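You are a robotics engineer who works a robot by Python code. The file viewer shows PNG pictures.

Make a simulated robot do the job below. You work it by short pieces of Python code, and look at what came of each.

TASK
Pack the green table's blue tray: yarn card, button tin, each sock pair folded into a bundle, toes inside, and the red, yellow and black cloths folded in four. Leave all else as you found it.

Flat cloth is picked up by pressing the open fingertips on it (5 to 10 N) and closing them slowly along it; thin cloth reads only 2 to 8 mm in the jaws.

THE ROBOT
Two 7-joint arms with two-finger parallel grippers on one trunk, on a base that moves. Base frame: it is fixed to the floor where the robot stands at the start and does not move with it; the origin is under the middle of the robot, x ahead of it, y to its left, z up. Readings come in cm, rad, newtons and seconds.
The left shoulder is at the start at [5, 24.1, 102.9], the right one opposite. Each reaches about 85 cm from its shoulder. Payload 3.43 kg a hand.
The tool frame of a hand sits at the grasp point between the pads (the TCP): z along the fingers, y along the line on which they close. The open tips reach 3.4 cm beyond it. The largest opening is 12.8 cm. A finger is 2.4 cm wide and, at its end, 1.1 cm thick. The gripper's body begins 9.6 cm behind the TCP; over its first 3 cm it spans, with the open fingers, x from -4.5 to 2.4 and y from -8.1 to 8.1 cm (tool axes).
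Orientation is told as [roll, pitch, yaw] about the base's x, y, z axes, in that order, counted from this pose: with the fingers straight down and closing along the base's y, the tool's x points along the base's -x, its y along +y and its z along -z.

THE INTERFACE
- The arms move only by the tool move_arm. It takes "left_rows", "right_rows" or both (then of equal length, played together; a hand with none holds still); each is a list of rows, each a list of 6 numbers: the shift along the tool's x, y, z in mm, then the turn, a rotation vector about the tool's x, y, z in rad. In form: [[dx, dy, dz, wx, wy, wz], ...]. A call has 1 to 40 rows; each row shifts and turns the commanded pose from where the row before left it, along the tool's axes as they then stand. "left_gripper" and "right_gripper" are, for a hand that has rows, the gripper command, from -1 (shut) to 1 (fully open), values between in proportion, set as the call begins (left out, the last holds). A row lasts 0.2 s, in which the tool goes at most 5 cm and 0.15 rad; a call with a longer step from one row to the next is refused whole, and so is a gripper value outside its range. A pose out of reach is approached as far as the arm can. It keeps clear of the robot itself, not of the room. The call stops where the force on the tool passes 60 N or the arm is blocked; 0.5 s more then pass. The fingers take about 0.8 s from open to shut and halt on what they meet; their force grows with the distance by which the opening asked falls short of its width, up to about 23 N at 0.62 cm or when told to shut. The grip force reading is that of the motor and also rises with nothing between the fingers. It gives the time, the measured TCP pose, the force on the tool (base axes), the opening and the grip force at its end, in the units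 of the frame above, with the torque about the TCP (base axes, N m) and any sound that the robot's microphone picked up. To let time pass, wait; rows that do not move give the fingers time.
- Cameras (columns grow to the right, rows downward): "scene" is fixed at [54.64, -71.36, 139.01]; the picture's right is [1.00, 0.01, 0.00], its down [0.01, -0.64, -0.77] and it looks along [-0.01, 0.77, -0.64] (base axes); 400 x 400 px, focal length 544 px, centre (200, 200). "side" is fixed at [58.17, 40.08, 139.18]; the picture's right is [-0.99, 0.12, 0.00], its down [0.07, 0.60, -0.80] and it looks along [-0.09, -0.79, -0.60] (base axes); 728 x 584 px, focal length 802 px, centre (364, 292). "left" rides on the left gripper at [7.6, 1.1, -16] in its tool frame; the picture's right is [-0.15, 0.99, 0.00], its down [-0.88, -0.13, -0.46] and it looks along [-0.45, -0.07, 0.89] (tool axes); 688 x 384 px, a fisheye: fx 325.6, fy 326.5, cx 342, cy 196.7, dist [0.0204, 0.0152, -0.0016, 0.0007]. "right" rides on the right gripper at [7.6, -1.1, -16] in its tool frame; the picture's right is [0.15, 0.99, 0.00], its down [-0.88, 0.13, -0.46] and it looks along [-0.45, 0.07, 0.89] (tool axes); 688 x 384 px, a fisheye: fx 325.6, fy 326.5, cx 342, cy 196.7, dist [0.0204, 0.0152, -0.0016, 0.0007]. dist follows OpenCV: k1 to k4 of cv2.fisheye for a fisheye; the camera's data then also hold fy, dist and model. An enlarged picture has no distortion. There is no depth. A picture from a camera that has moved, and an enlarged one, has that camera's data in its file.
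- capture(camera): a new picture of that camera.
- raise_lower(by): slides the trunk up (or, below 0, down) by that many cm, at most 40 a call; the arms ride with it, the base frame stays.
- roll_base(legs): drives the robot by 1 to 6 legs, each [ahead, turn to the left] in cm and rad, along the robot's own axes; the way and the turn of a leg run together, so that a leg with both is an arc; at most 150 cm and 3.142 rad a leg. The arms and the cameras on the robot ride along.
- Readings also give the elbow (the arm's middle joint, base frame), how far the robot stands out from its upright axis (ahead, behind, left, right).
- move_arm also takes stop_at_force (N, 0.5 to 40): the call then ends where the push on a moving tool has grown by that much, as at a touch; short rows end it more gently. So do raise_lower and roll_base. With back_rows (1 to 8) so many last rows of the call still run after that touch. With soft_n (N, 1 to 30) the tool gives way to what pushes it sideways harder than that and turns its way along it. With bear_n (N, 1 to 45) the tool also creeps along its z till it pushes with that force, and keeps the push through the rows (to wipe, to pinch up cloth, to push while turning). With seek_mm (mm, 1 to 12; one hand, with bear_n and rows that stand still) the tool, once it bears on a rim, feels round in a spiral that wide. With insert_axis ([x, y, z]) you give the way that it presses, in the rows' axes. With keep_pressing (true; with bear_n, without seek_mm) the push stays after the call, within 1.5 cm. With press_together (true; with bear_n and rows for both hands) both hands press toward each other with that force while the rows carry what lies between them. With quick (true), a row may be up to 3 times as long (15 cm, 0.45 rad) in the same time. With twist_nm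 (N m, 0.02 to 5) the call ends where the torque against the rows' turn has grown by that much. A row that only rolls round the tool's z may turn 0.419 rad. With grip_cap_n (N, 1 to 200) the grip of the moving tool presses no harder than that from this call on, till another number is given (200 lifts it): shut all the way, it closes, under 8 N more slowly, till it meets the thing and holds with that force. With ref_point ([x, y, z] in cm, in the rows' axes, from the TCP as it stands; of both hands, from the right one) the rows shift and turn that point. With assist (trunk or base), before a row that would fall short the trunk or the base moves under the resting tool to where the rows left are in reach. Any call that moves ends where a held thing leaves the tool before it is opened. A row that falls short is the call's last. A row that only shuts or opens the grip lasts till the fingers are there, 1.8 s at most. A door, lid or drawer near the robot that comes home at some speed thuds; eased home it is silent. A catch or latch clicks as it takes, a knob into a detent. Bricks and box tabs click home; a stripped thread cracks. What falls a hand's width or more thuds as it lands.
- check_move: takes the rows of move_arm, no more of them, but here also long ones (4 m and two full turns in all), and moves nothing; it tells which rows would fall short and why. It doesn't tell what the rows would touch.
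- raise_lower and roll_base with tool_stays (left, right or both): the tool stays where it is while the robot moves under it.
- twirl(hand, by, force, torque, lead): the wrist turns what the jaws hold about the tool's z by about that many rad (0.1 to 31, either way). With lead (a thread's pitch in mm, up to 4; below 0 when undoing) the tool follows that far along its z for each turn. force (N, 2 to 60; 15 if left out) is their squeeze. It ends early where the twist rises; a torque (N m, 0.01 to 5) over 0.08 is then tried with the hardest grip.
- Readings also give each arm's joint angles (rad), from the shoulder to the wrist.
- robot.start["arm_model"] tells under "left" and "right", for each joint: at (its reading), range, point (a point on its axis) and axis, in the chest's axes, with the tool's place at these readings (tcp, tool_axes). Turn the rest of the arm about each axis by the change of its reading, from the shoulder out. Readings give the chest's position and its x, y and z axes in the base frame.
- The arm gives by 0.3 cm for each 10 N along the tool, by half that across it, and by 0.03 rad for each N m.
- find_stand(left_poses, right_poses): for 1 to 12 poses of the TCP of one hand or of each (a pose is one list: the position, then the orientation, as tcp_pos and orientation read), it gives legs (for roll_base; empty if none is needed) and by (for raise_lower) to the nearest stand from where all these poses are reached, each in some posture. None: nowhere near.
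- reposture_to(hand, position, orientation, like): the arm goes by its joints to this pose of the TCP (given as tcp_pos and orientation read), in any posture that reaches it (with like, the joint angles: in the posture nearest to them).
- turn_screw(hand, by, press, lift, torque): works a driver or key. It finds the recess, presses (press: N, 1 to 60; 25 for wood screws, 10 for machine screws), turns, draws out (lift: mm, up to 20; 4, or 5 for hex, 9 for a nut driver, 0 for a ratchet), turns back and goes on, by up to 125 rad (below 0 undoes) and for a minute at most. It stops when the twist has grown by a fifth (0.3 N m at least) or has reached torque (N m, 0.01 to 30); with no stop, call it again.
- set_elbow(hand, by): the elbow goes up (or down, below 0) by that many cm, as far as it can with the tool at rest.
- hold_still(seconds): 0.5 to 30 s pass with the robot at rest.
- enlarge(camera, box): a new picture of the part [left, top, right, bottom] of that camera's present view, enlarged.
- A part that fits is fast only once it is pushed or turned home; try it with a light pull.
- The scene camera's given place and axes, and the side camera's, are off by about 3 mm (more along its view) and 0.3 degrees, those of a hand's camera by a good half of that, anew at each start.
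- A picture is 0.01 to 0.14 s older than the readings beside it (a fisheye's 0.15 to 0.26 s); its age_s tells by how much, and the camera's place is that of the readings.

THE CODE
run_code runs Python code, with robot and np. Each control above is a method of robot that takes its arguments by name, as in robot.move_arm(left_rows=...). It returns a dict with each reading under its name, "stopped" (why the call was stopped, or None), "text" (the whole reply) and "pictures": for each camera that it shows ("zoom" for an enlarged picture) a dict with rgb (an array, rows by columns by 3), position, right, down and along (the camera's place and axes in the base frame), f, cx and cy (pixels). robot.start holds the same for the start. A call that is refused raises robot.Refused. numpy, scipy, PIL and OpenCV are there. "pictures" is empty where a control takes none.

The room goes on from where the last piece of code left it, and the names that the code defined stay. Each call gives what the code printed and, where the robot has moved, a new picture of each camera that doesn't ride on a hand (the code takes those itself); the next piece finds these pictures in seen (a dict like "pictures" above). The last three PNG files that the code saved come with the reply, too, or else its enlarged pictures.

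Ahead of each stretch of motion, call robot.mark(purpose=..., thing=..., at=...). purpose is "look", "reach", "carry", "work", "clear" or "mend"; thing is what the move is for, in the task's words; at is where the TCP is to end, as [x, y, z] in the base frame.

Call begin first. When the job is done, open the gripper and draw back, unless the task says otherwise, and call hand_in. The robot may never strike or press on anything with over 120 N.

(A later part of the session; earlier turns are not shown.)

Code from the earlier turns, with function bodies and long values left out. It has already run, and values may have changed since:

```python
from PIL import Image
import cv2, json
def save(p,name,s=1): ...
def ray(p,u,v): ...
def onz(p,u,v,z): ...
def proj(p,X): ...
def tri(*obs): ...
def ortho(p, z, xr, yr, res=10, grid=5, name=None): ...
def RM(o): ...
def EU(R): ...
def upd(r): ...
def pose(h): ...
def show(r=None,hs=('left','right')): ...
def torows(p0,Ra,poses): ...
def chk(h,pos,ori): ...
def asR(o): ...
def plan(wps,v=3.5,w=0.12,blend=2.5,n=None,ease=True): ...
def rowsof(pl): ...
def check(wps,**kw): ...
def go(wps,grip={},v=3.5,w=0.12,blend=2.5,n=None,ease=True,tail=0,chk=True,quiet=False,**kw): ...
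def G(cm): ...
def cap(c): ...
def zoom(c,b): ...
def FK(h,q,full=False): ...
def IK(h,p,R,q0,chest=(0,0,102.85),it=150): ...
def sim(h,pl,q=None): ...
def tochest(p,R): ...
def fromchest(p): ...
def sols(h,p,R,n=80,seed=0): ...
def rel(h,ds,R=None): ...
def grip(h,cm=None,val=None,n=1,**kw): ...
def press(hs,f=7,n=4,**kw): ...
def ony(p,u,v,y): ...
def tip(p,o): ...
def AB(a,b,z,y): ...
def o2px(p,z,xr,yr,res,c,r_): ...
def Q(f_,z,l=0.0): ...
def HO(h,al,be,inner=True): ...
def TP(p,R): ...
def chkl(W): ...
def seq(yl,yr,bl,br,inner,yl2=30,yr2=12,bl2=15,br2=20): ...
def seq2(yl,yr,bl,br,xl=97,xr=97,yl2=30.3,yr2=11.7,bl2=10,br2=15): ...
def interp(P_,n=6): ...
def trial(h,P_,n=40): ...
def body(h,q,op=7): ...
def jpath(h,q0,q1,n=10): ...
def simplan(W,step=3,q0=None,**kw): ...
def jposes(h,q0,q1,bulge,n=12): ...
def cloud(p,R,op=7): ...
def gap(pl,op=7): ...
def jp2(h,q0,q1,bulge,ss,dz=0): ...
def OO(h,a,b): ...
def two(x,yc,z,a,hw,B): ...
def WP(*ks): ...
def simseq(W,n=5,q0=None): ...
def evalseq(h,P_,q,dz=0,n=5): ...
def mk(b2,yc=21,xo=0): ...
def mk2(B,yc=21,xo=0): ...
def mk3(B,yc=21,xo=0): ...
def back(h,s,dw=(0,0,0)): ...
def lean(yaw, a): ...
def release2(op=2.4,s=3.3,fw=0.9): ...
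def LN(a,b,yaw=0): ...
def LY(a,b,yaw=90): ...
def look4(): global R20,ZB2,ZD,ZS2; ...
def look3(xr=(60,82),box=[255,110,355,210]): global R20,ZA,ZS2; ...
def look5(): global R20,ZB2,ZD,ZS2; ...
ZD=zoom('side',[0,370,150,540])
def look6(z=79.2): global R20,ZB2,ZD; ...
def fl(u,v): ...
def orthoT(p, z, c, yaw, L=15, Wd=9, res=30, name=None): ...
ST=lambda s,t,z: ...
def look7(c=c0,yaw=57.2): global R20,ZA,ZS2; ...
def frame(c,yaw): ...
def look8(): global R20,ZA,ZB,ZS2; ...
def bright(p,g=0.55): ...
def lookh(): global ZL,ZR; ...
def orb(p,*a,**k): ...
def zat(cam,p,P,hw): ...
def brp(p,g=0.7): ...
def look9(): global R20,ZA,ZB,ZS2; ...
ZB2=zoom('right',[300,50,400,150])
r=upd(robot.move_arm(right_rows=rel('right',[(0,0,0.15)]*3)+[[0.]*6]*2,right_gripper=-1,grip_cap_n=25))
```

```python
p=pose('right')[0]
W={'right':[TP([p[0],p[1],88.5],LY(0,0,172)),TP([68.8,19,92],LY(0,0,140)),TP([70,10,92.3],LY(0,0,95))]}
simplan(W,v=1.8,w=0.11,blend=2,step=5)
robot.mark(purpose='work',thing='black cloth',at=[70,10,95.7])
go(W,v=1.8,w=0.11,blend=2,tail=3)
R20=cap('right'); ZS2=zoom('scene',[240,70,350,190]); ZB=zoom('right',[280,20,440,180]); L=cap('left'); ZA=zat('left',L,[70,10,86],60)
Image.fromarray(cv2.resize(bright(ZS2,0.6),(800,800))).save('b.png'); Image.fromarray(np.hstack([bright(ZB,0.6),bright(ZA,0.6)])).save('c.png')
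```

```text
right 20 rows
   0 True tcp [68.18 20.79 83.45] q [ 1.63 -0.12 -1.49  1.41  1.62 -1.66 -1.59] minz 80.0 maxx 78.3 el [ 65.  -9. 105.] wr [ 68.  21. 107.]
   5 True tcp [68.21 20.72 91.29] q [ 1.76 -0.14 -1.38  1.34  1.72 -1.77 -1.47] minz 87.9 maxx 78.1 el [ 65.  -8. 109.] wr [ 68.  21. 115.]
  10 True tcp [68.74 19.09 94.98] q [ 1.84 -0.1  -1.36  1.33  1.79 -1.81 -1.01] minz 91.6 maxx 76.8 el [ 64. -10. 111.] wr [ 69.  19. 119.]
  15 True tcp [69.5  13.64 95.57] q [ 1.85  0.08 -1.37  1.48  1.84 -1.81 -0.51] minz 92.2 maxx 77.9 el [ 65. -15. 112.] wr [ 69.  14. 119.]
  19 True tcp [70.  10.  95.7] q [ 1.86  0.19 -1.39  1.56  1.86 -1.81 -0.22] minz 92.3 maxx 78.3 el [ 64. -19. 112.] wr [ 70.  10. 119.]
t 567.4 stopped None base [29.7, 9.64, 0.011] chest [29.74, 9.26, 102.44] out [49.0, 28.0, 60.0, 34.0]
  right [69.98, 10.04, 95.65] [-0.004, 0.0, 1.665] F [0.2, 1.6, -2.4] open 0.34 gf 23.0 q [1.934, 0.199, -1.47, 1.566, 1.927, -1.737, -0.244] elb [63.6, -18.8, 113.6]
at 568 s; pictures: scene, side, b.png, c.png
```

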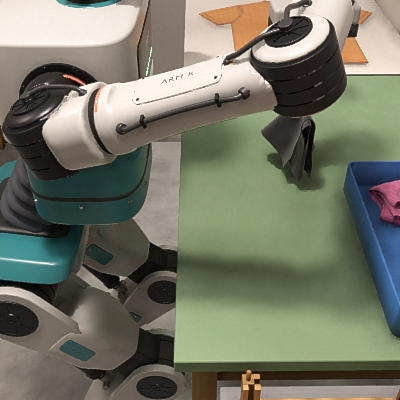

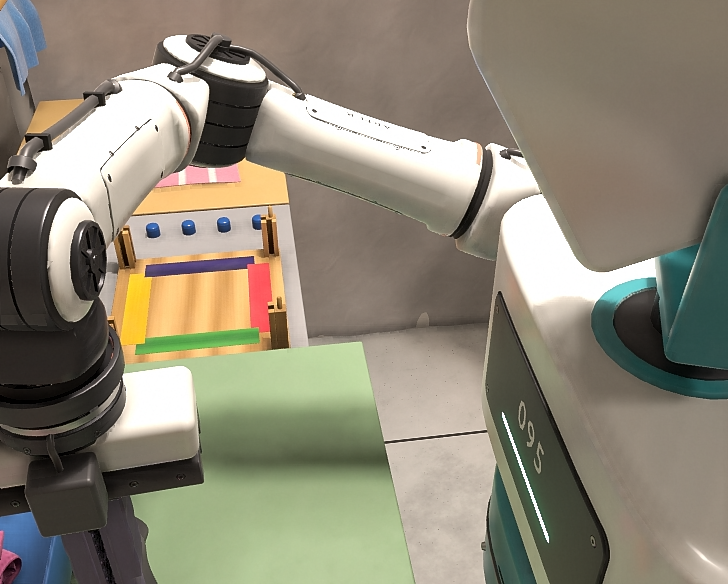

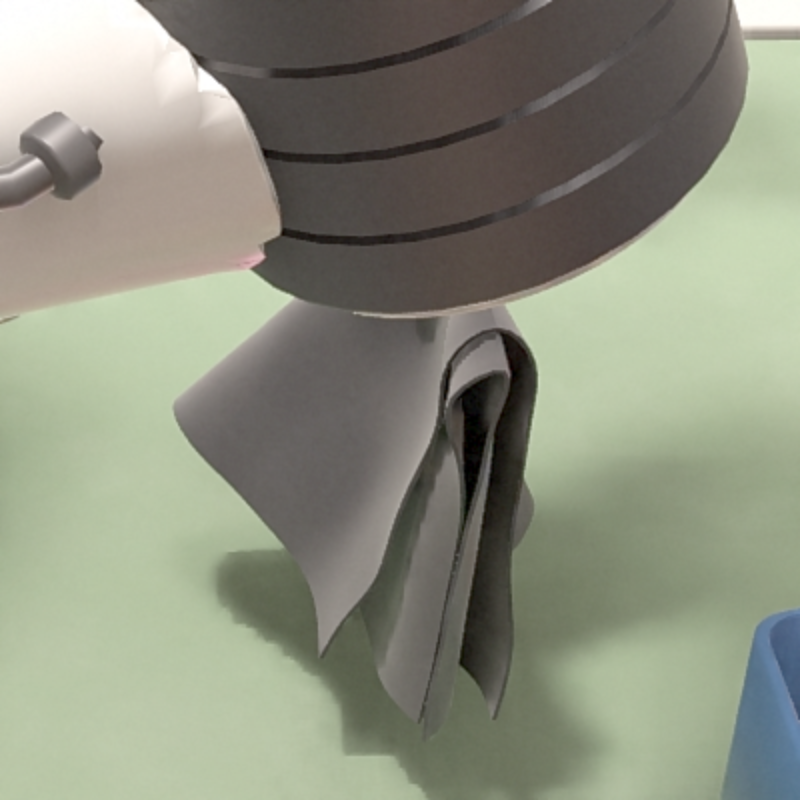

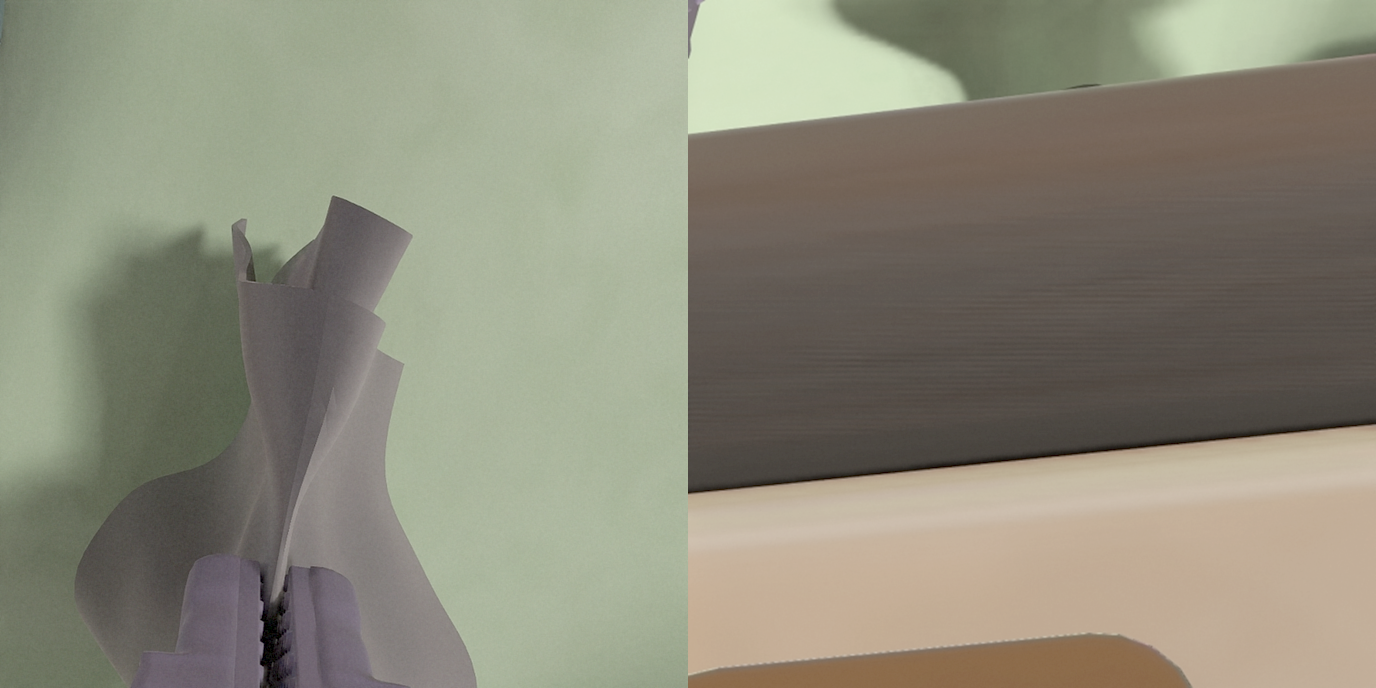

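```python
print(ZB['rgb'].shape,ZS2['rgb'].shape)
print('Aout',tri((ZS2,322/2,657/2),(ZB,403,363)))
print('Bout',tri((ZS2,495/2,720/2),(ZB,243,219)))
print('Btube',tri((ZS2,533/2,510/2),(ZB,76,580)))
for nm,uv in {'Atube':(174,408),'in1':(420,722),'in2':(427,742)}.items(): print(nm,[onz(ZS2,uv[0]/2,uv[1]/2,z).round(1) for z in(81,82,83,84,85,86)])
save(brp(R20),'a.png',1.4)
```

```text
(688, 688, 3) (400, 400, 3)
Aout (array([68.04,  6.51, 82.35]), [0.45, 0.45])
Bout (array([72.37,  4.48, 81.74]), [0.46, 0.46])
Btube (array([74.61, 13.62, 82.21]), [0.54, 0.54])
Atube [array([65.7, 20.6, 81. ]), array([65.5, 19. , 82. ]), array([65.3, 17.4, 83. ]), array([65.1, 15.8, 84. ]), array([65. , 14.2, 85. ]), array([64.8, 12.7, 86. ])]
in1 [array([71.1,  5.2, 81. ]), array([70.8,  3.9, 82. ]), array([70.5,  2.6, 83. ]), array([70.2,  1.3, 84. ]), array([69.9, -0. , 85. ]), array([69.6, -1.4, 86. ])]
in2 [array([71.1,  4.4, 81. ]), array([70.8,  3.1, 82. ]), array([70.6,  1.8, 83. ]), array([70.3,  0.5, 84. ]), array([70. , -0.9, 85. ]), array([69.7, -2.2, 86. ])]
at 568 s; pictures: a.png
```

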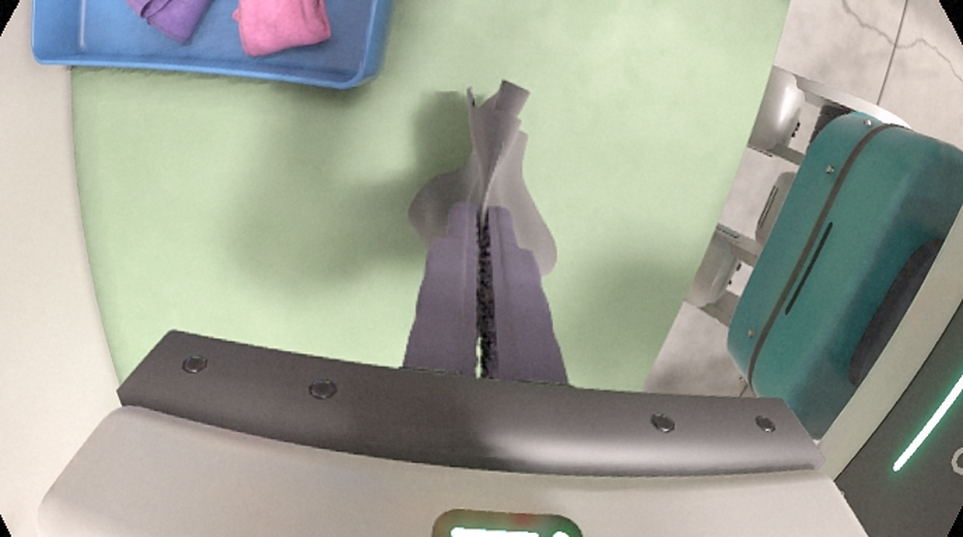

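```python
Y=-15.2; yw=90
W={'right':[TP([71.0,-6,91.8],LY(0,0,91)),TP([72.0,Y,90.7],LY(0,0,yw)),TP([76.3,Y,89.6],LY(0,0,yw)),TP([80.5,Y,88.1],LY(10,0,yw)),TP([83,Y,87.3],LY(14,0,yw))]}
robot.mark(purpose='carry',thing='black cloth',at=[94,Y,86.5])
go(W,v=1.9,w=0.07,blend=2,tail=2)
def look4b():
    global R20,ZB2,ZD,ZS2
    R20=cap('right'); ZB2=zoom('right',[230,20,500,290]); ZD=zoom('side',[0,320,220,540]); ZS2=zoom('scene',[305,195,400,315])
    Image.fromarray(bright(ZB2,0.6)).save('za.png'); Image.fromarray(bright(ZD,0.7)).save('zb.png'); Image.fromarray(cv2.resize(bright(ZS2,0.6),(700,700))).save('zc.png')
look4b()
```

```text
t 572.8 stopped None base [29.7, 9.64, 0.011] chest [29.74, 9.26, 102.49] out [65.0, 28.0, 60.0, 43.0]
  right [83.75, -15.21, 90.58] [0.244, 0.002, 1.569] F [-1.2, -0.1, -2.4] open 0.34 gf 22.9 q [1.805, 0.496, -1.644, 0.984, 1.845, -1.929, -1.04] elb [62.5, -27.6, 108.9]
at 573 s; pictures: scene, side, za.png, zb.png, zc.png
```

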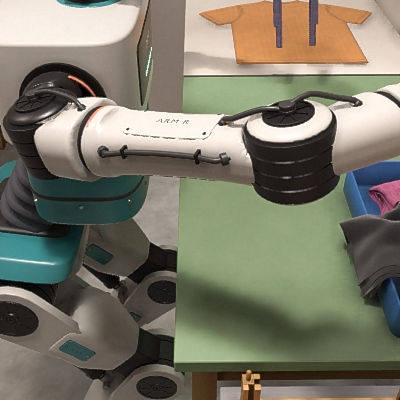

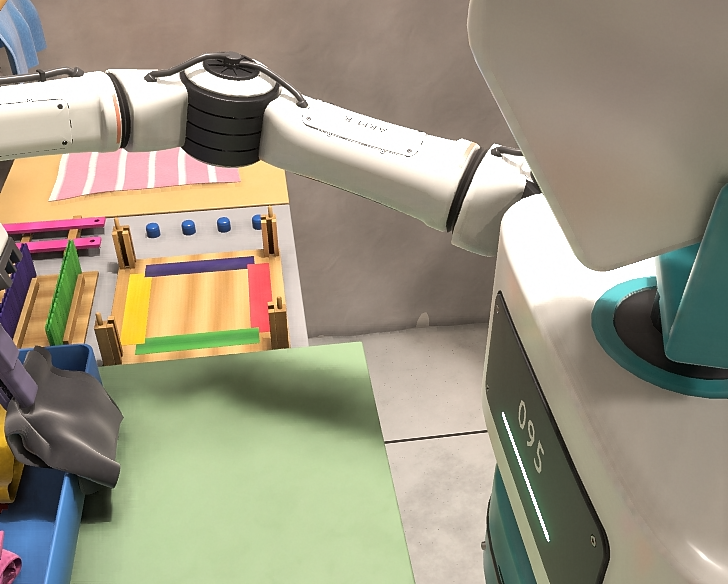

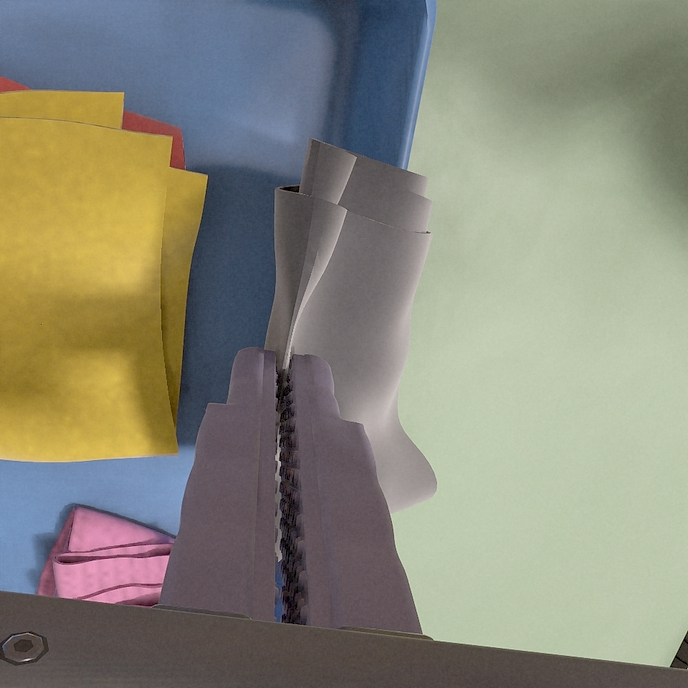

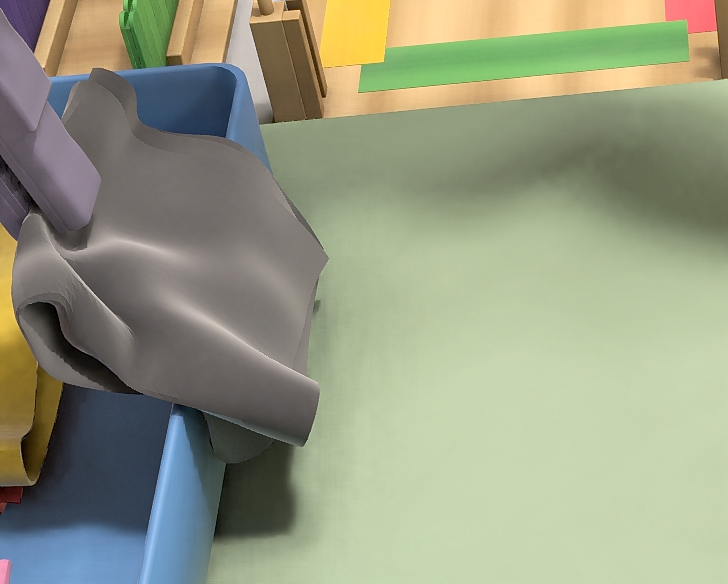

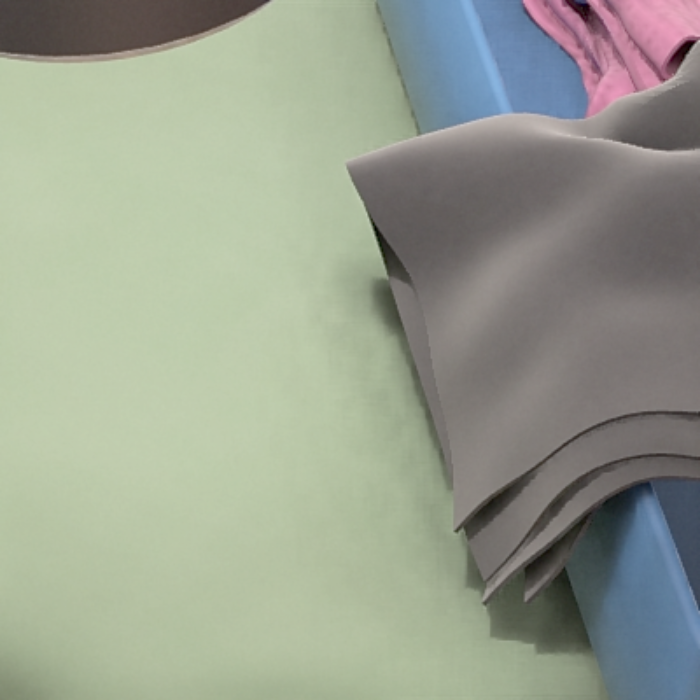

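```python
W={'right':[TP([86.5,Y,86.6],LY(10,0,yw)),TP([90.5,Y,85.9],LY(6,0,yw)),TP([92.8,Y,85.0],LY(3,0,yw))]}
simplan(W,v=1.2,w=0.05,blend=1.5,step=3)
go(W,v=1.2,w=0.05,blend=1.5,tail=2)
def look6b(z=81.3):
    global R20,ZB2,ZD
    R20=cap('right'); ZB2=zoom('right',[260,20,560,300]); ZD=zoom('side',[0,370,140,550])
    Image.fromarray(bright(ZB2,0.6)).resize((900,900),Image.LANCZOS).save('za.png'); Image.fromarray(bright(ZD,0.7)).save('zb.png')
    ortho(brp(R20,0.65),z,(76,104),(-28,0),res=25,grid=2,name='o1.png')
look6b()
```

```text
right 10 rows
   0 True tcp [ 84.13 -15.21  90.51] q [ 1.8   0.49 -1.65  0.97  1.84 -1.92 -1.05] minz 86.1 maxx 95.0 el [ 63. -27. 109.] wr [ 90. -15. 113.]
   3 True tcp [ 87.27 -15.2   89.92] q [ 1.79  0.42 -1.66  0.83  1.79 -1.87 -1.13] minz 85.8 maxx 97.4 el [ 63. -25. 109.] wr [ 91. -15. 113.]
   6 True tcp [ 90.74 -15.2   89.22] q [ 1.77  0.33 -1.67  0.64  1.74 -1.81 -1.25] minz 85.4 maxx 100.1 el [ 64. -23. 108.] wr [ 93. -15. 113.]
   9 True tcp [ 92.97 -15.2   88.4 ] q [ 1.75  0.26 -1.67  0.51  1.72 -1.75 -1.32] minz 84.8 maxx 101.7 el [ 65. -21. 108.] wr [ 94. -15. 112.]
   9 True tcp [ 92.97 -15.2   88.4 ] q [ 1.75  0.26 -1.67  0.51  1.72 -1.75 -1.32] minz 84.8 maxx 101.7 el [ 65. -21. 108.] wr [ 94. -15. 112.]
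t 575.4 stopped None base [29.7, 9.64, 0.011] chest [29.74, 9.25, 102.5] out [70.0, 28.0, 60.0, 36.0]
  right [92.99, -15.22, 88.36] [0.052, -0.003, 1.574] F [0.9, 1.2, -2.7] open 0.34 gf 23.1 q [1.744, 0.26, -1.634, 0.501, 1.684, -1.759, -1.323] elb [65.0, -20.7, 107.59]
at 575 s; pictures: scene, side, za.png, zb.png, o1.png
```

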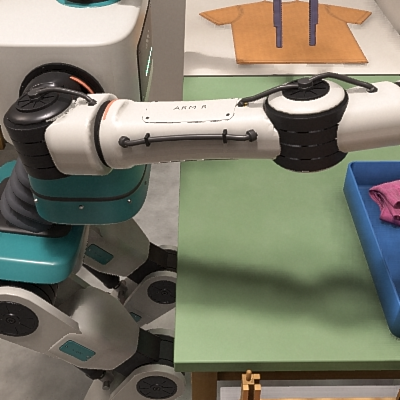

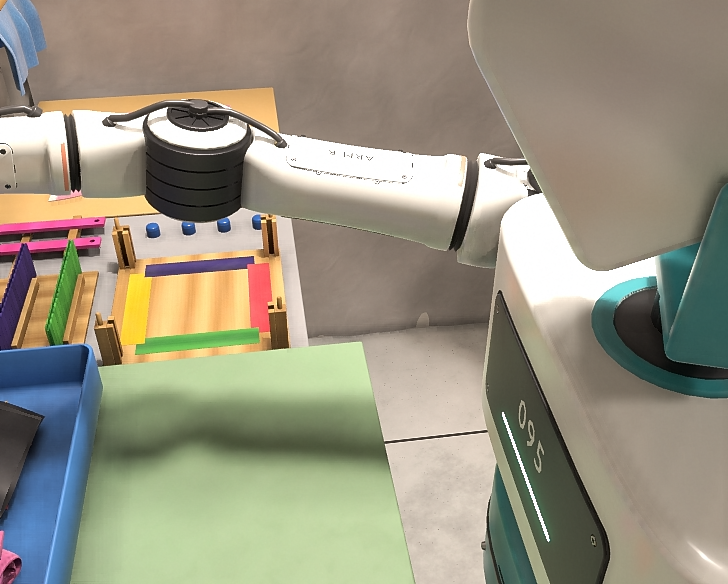

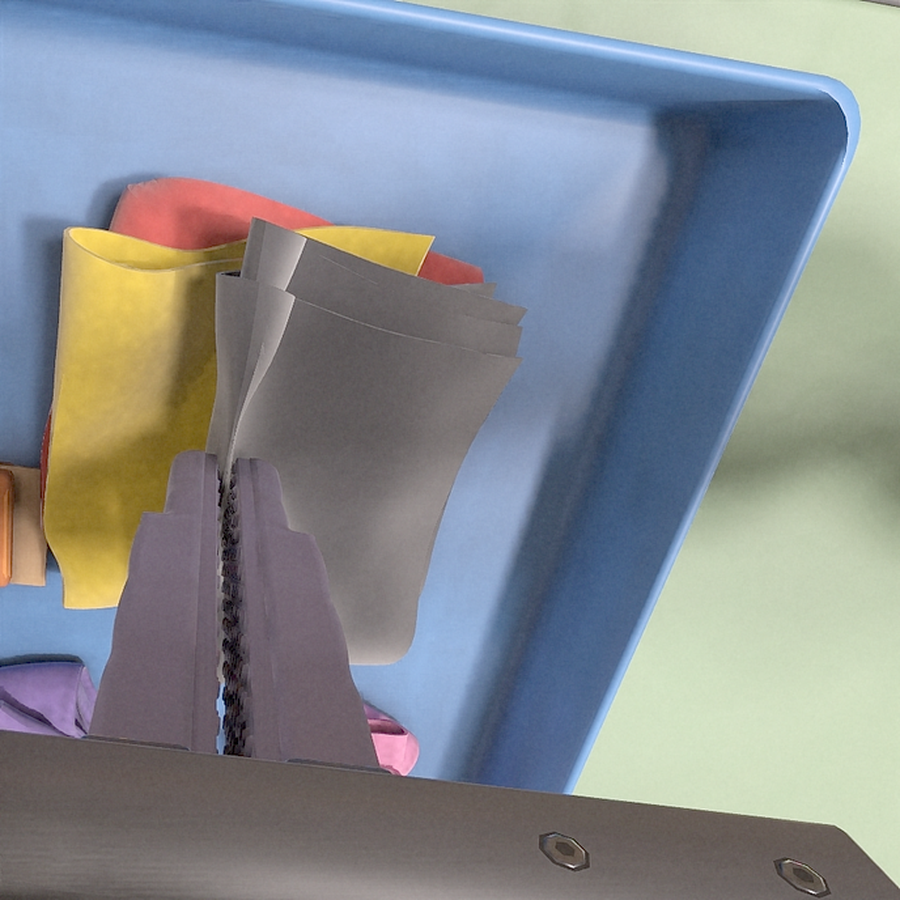

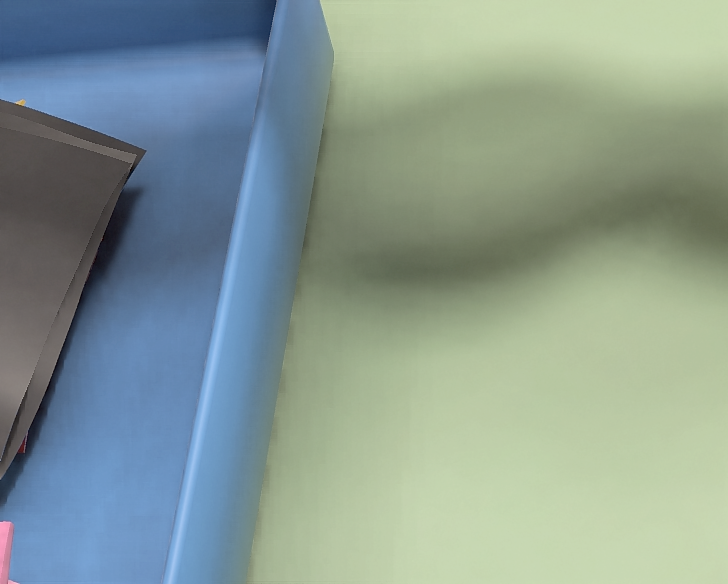

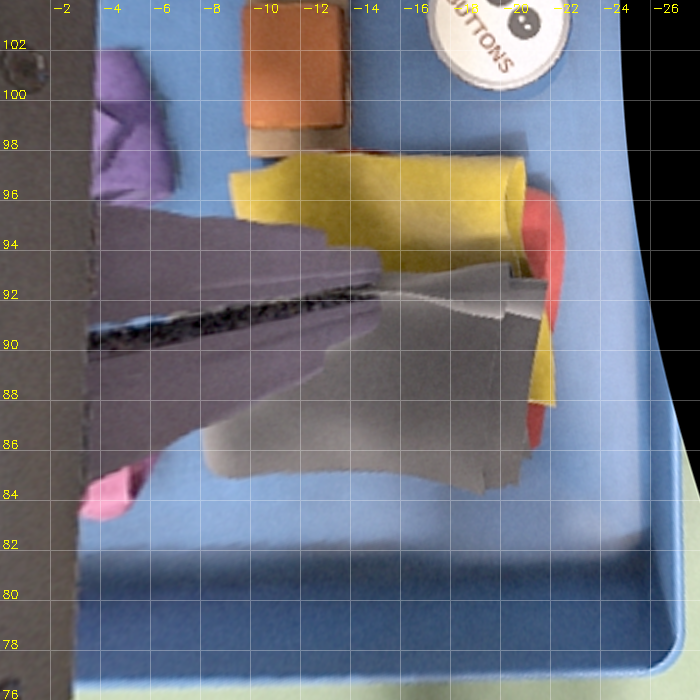

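```python
W={'right':[TP([94.3,Y,83.9],LY(0,0,yw)),TP([95.4,Y,83.1],LY(-4,0,yw))]}
simplan(W,v=0.9,w=0.04,blend=1)
go(W,v=0.9,w=0.04,blend=1,tail=1)
look6b()
```

```text
right 6 rows
   0 True tcp [ 93.2  -15.22  88.2 ] q [ 1.74  0.26 -1.63  0.51  1.68 -1.75 -1.32] minz 84.6 maxx 101.9 el [ 65. -21. 108.] wr [ 94. -15. 112.]
   3 True tcp [ 94.7  -15.2   86.92] q [ 1.72  0.3  -1.64  0.59  1.66 -1.65 -1.28] minz 83.4 maxx 102.5 el [ 65. -22. 107.] wr [ 94. -15. 111.]
   5 True tcp [ 95.17 -15.2   86.5 ] q [ 1.72  0.33 -1.64  0.65  1.65 -1.61 -1.25] minz 82.8 maxx 102.6 el [ 65. -23. 107.] wr [ 94. -15. 110.]
t 576.9 stopped None base [29.7, 9.64, 0.011] chest [29.74, 9.26, 102.33] out [71.0, 28.0, 60.0, 38.0]
  right [95.2, -15.24, 86.48] [-0.066, -0.002, 1.571] F [-1.3, 0.2, -1.5] open 0.34 gf 23.0 q [1.738, 0.323, -1.693, 0.63, 1.7, -1.595, -1.26] elb [64.6, -22.6, 107.1]
at 577 s; pictures: scene, side, za.png, zb.png, o1.png
```

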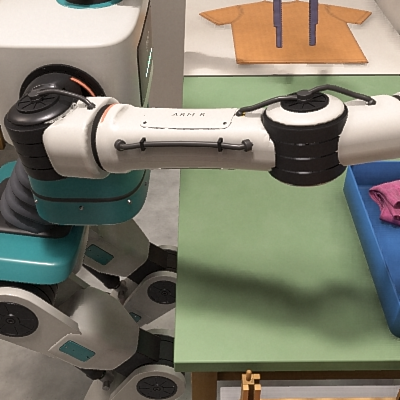

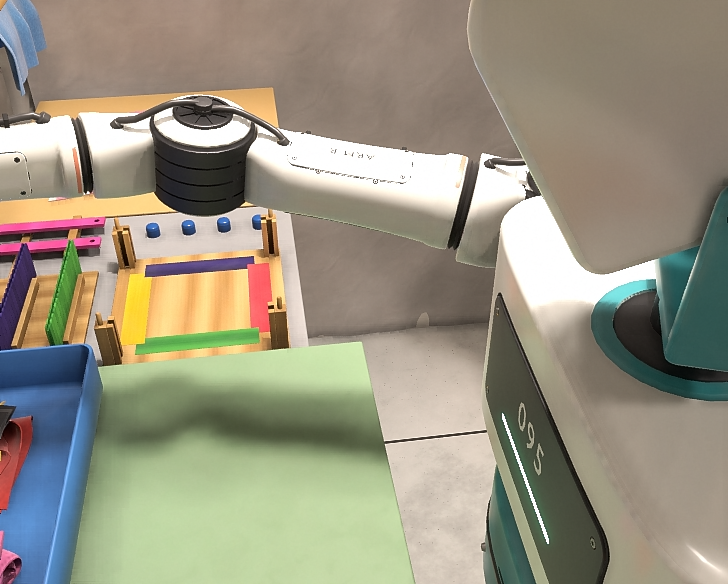

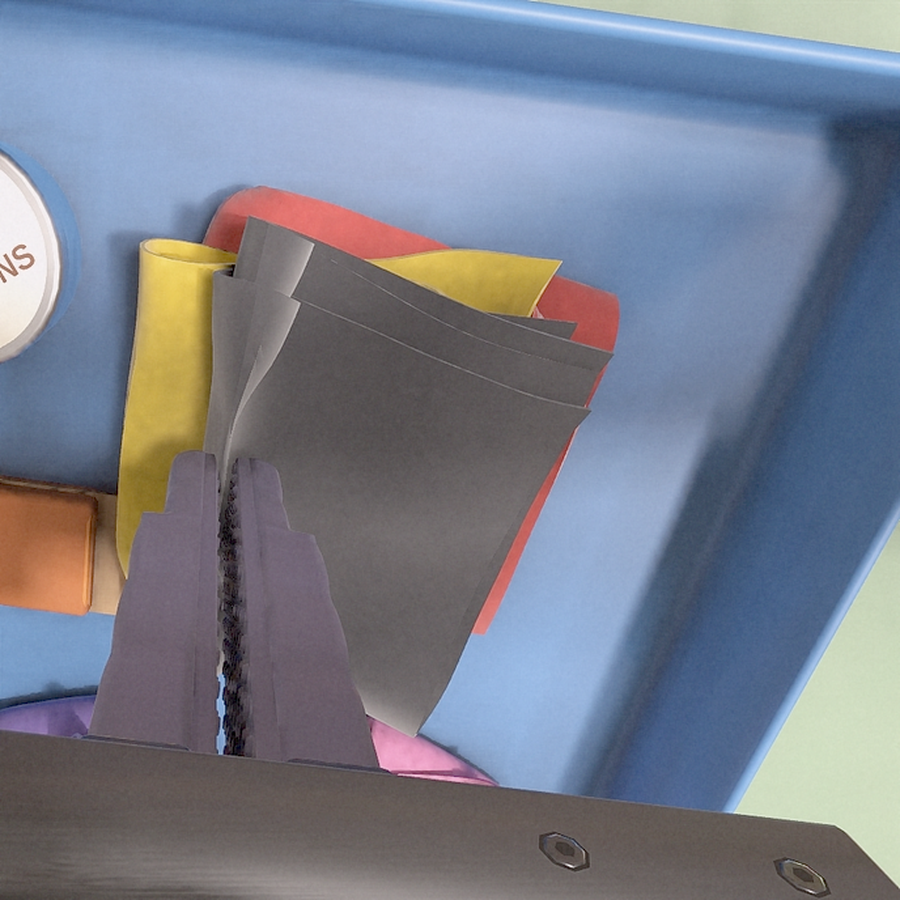

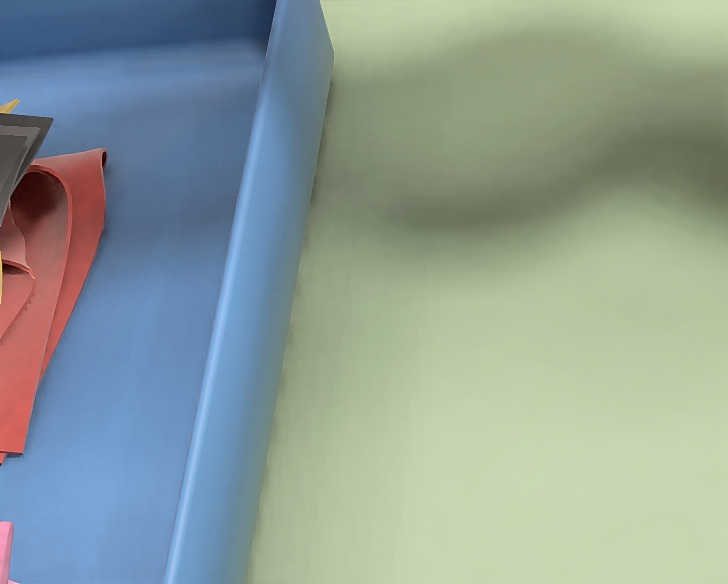

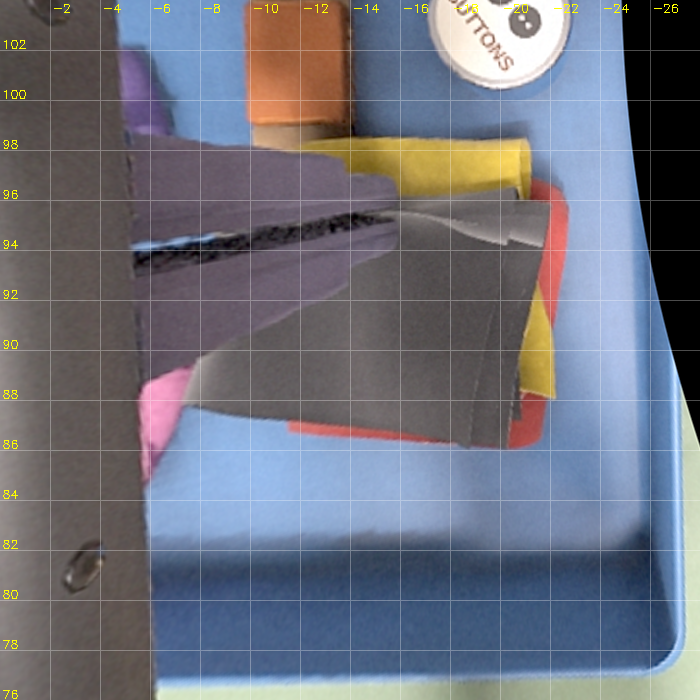

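```python
robot.mark(purpose='clear',thing='black cloth',at=[96.5,Y,92])
W={'right':[TP([96.9,Y,83.7],LY(-9,0,yw)),TP([98.0,Y,84.8],LY(-15,0,yw)),TP([97.8,Y,89],LY(-22,0,yw))]}
rows=rowsof(plan(W,v=1.0,w=0.05,blend=0.8)); t=robot.check_move(**rows)['text']; print(t)
assert 'every row' in t
r=upd(robot.move_arm(right_rows=[[0.]*6]*2+rows['right_rows']+[[0.]*6],right_gripper=G(4),grip_cap_n=200)); show(r,['right'])
look6b()
```

```text
every row is in reach
t 580.3 stopped None base [29.7, 9.64, 0.011] chest [29.74, 9.27, 102.33] out [71.0, 28.0, 60.0, 45.0]
  right [96.5, -15.12, 92.15] [-0.387, 0.002, 1.569] F [-0.1, 0.3, -2.2] open 4.05 gf 0.1 q [1.836, 0.555, -1.662, 1.108, 1.541, -1.389, -1.0] elb [61.5, -29.3, 109.3]
at 580 s; pictures: scene, side, za.png, zb.png, o1.png
```

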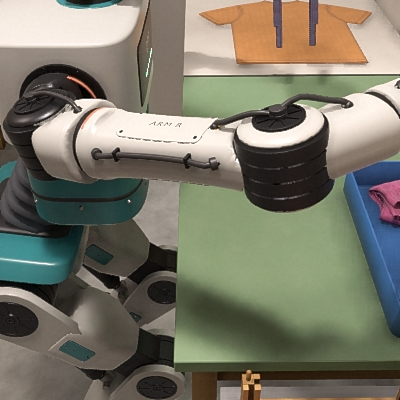

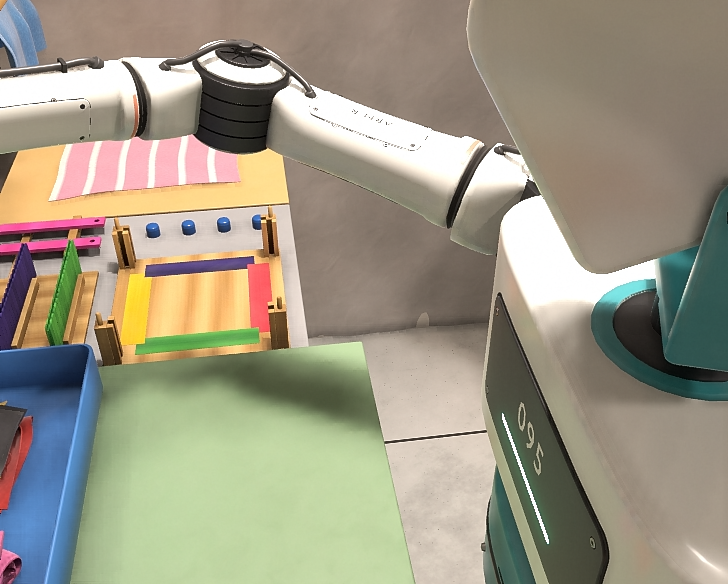

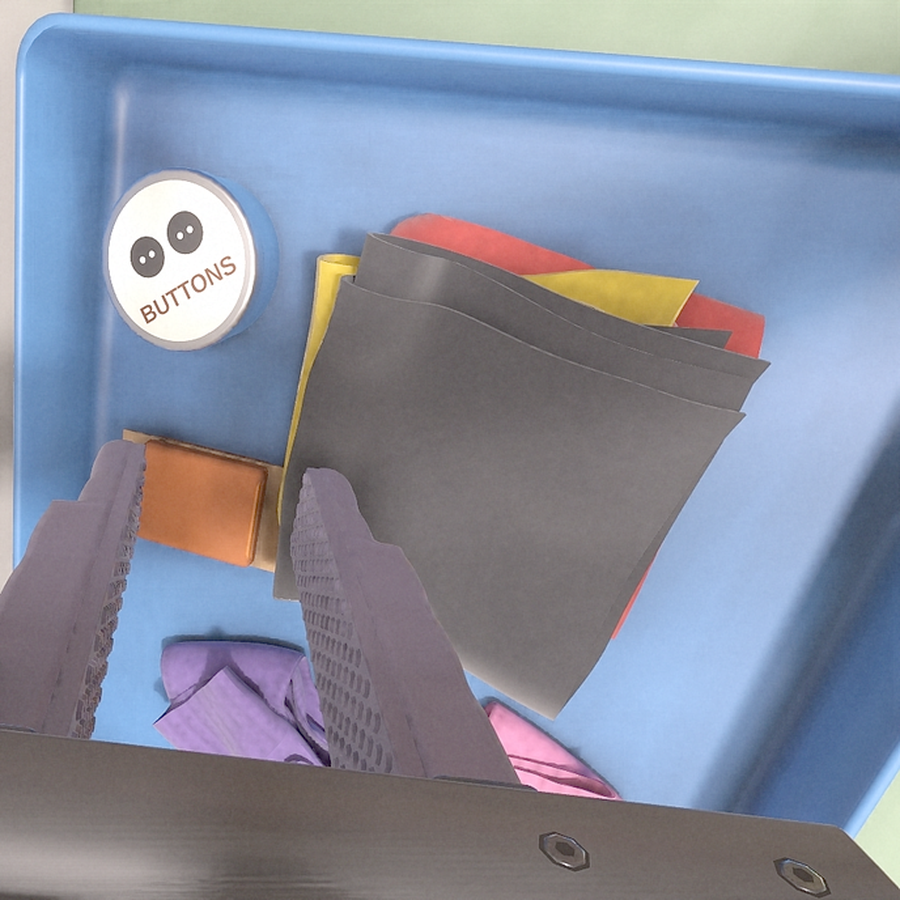

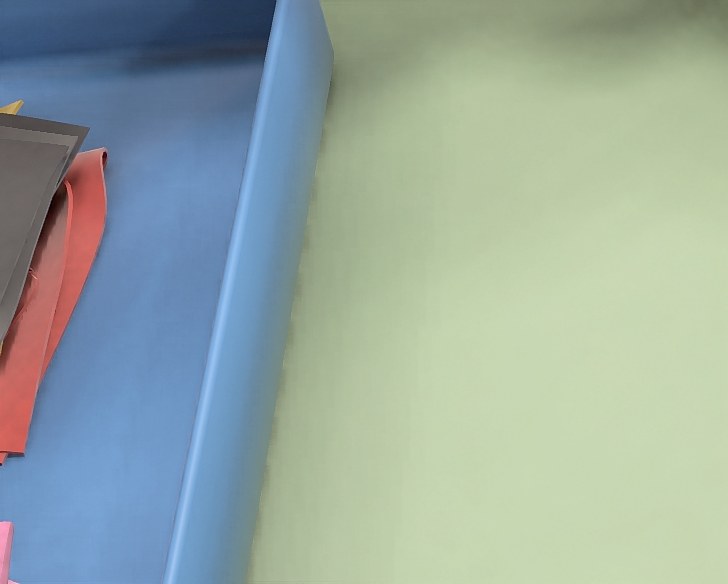

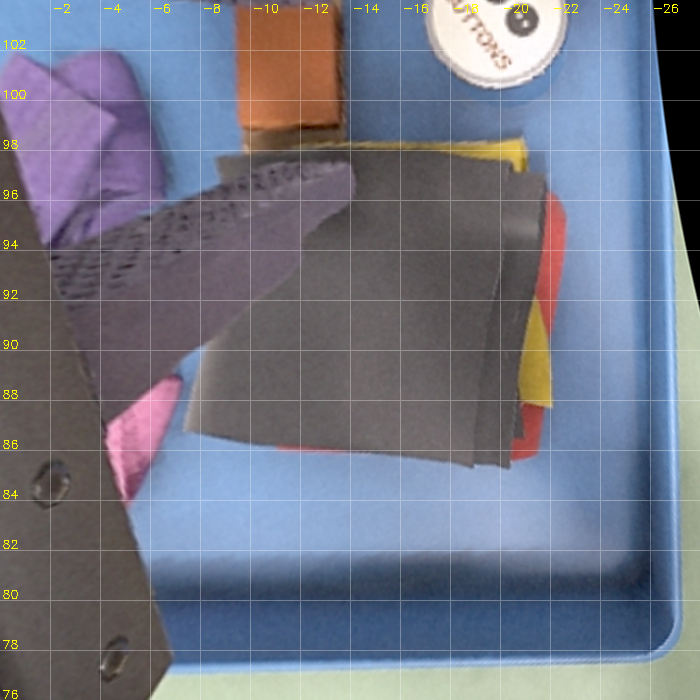

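```python
W={'right':[([87,-15,95],OO('right',-55,0)),([75,-14,95],OO('right',-38,0))]}
simplan(W,v=2.5,w=0.1,blend=3)
robot.mark(purpose='clear',thing='black cloth',at=[75,-14,95])
go(W,grip={'right':1},v=2.5,w=0.1,blend=3,tail=2)
R20=cap('right'); save(R20,'a.png',1.4)
z1=zat('right',R20,[88,-15,80.5],75); Image.fromarray(bright(z1,0.7)).resize((1100,1100),Image.LANCZOS).save('b.png')
ZD=zoom('side',[0,385,90,525]); Image.fromarray(bright(ZD,0.7)).save('c.png')
```

```text
right 11 rows
   0 True tcp [ 95.74 -15.11  92.38] q [ 1.85  0.59 -1.66  1.18  1.53 -1.38 -0.96] minz 87.4 maxx 101.3 el [ 61. -30. 109.] wr [ 86. -15. 114.]
   3 True tcp [ 89.46 -15.03  94.23] q [ 1.92  0.83 -1.67  1.67  1.4  -1.34 -0.69] minz 88.9 maxx 95.2 el [ 56. -36. 110.] wr [ 77. -15. 114.]
   6 True tcp [ 82.32 -14.61  95.  ] q [ 1.97  1.03 -1.67  2.12  1.22 -1.34 -0.43] minz 89.4 maxx 88.0 el [ 51. -40. 109.] wr [ 67. -15. 113.]
   9 True tcp [ 75.8  -14.07  95.  ] q [ 1.99  1.17 -1.68  2.47  1.03 -1.4  -0.2 ] minz 89.3 maxx 81.3 el [ 48. -42. 108.] wr [ 57. -14. 110.]
  10 True tcp [ 75.   -14.    95.01] q [ 1.99  1.18 -1.68  2.51  1.01 -1.41 -0.18] minz 89.3 maxx 80.5 el [ 48. -43. 108.] wr [ 56. -14. 110.]
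t 583.0 stopped None base [29.7, 9.64, 0.011] chest [29.74, 9.26, 102.48] out [52.0, 28.0, 60.0, 58.0]
  right [75.05, -14.06, 95.06] [-0.906, -0.005, 1.571] F [-1.0, 0.2, 0.2] open 12.78 gf 0.0 q [1.99, 1.187, -1.676, 2.512, 1.007, -1.405, -0.18] elb [47.5, -42.7, 107.7]
at 583 s; pictures: scene, side, a.png, b.png, c.png
```

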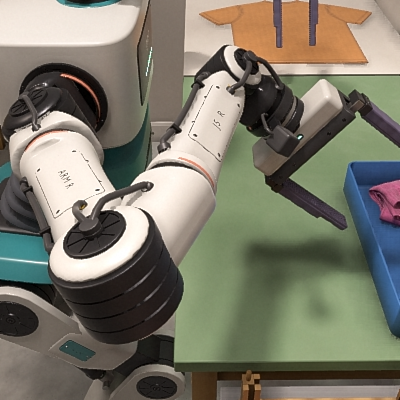

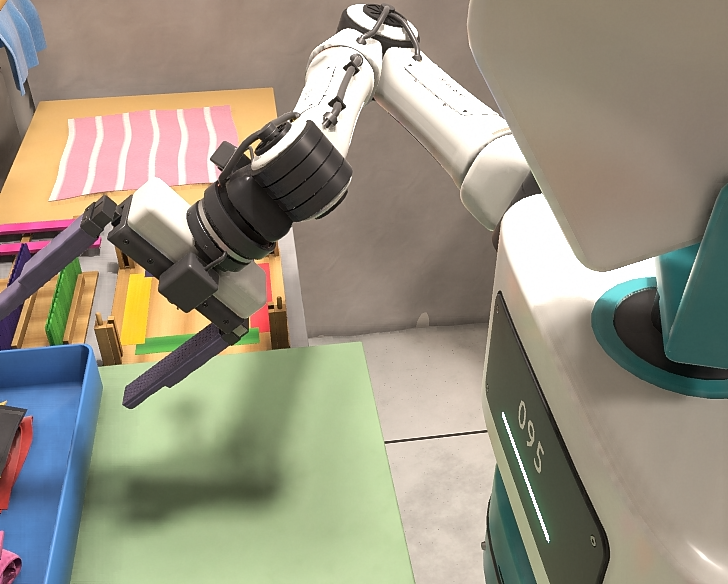

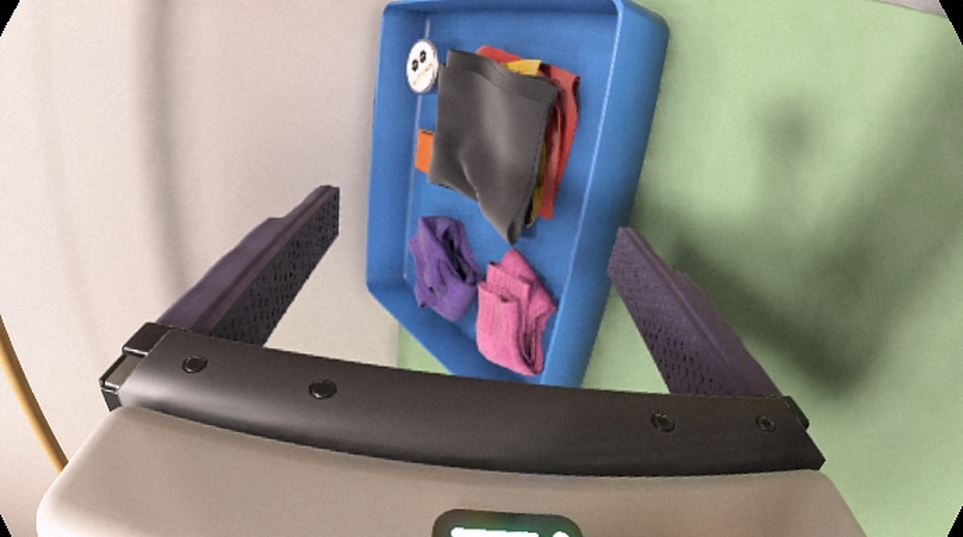

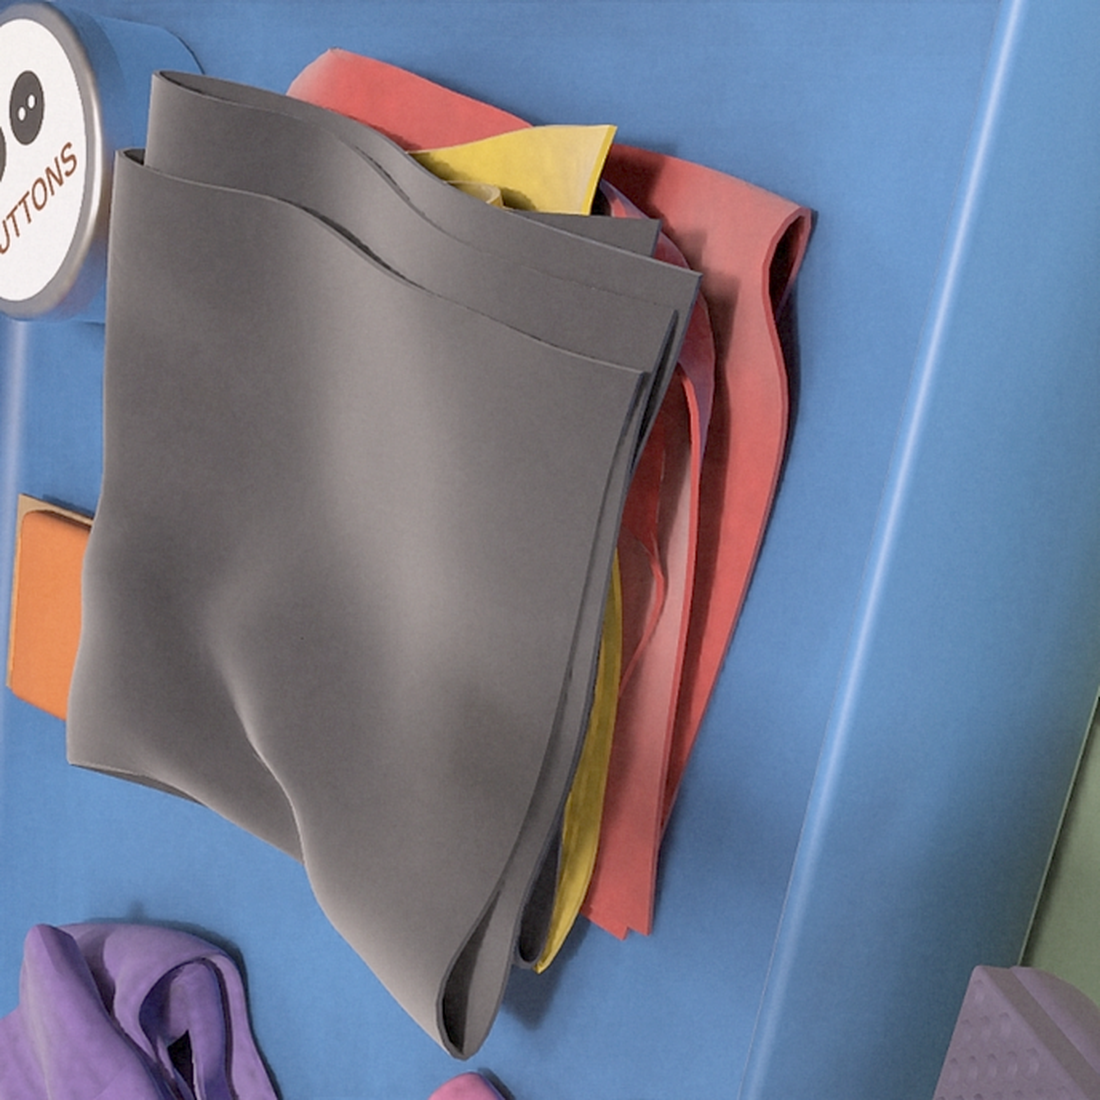

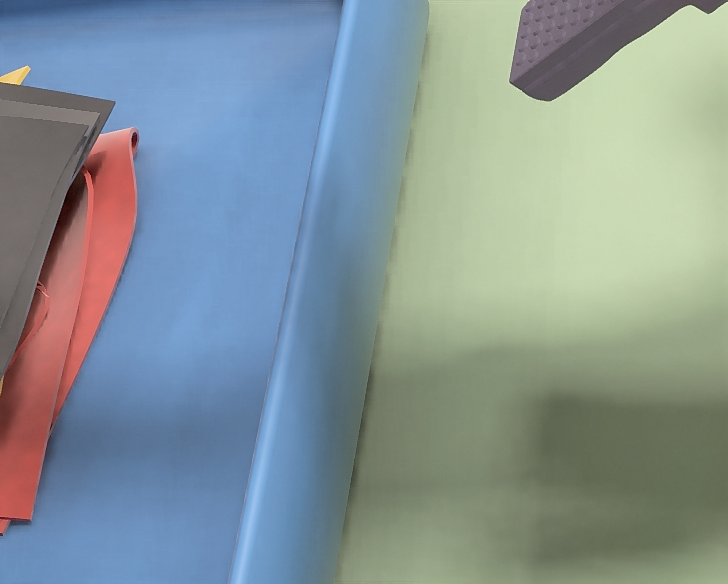

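```python
ZK1=z1
z2=zat('right',R20,[90,-20.5,81],30); Image.fromarray(bright(z2,0.7)).resize((1000,1000),Image.LANCZOS).save('a.png')
z3=zat('right',R20,[86.5,-11,80.5],32); Image.fromarray(bright(z3,0.7)).resize((1000,1000),Image.LANCZOS).save('b.png')
print(z1['rgb'].shape)
k=688/1100
for nm,uv in {'curl':(497,197),'Bout':(615,127),'ylow':(540,972),'yedge':(620,600)}.items(): print(nm,[onz(z1,uv[0]*k,uv[1]*k,z).round(1) for z in(79.5,80.5,81.5,82.5)])
L=cap('left'); print(proj(L,np.array([90,-9,81.])[None,None])); save(L,'c.png',1.2)
```

```text
(688, 688, 3)
curl [array([ 91.4, -20.9,  79.5]), array([ 90.4, -20.9,  80.5]), array([ 89.3, -20.9,  81.5]), array([ 88.2, -21. ,  82.5])]
Bout [array([ 89. , -22.1,  79.5]), array([ 88.1, -22.1,  80.5]), array([ 87.1, -22.1,  81.5]), array([ 86.1, -22.1,  82.5])]
ylow [array([87. , -8.8, 79.5]), array([86.1, -9.3, 80.5]), array([85.2, -9.8, 81.5]), array([ 84.3, -10.3,  82.5])]
yedge [array([ 86.9, -15.4,  79.5]), array([ 86. , -15.6,  80.5]), array([ 85.1, -15.9,  81.5]), array([ 84.2, -16.1,  82.5])]
[[[447.99 301.26]]]
at 583 s; pictures: a.png, b.png, c.png
```

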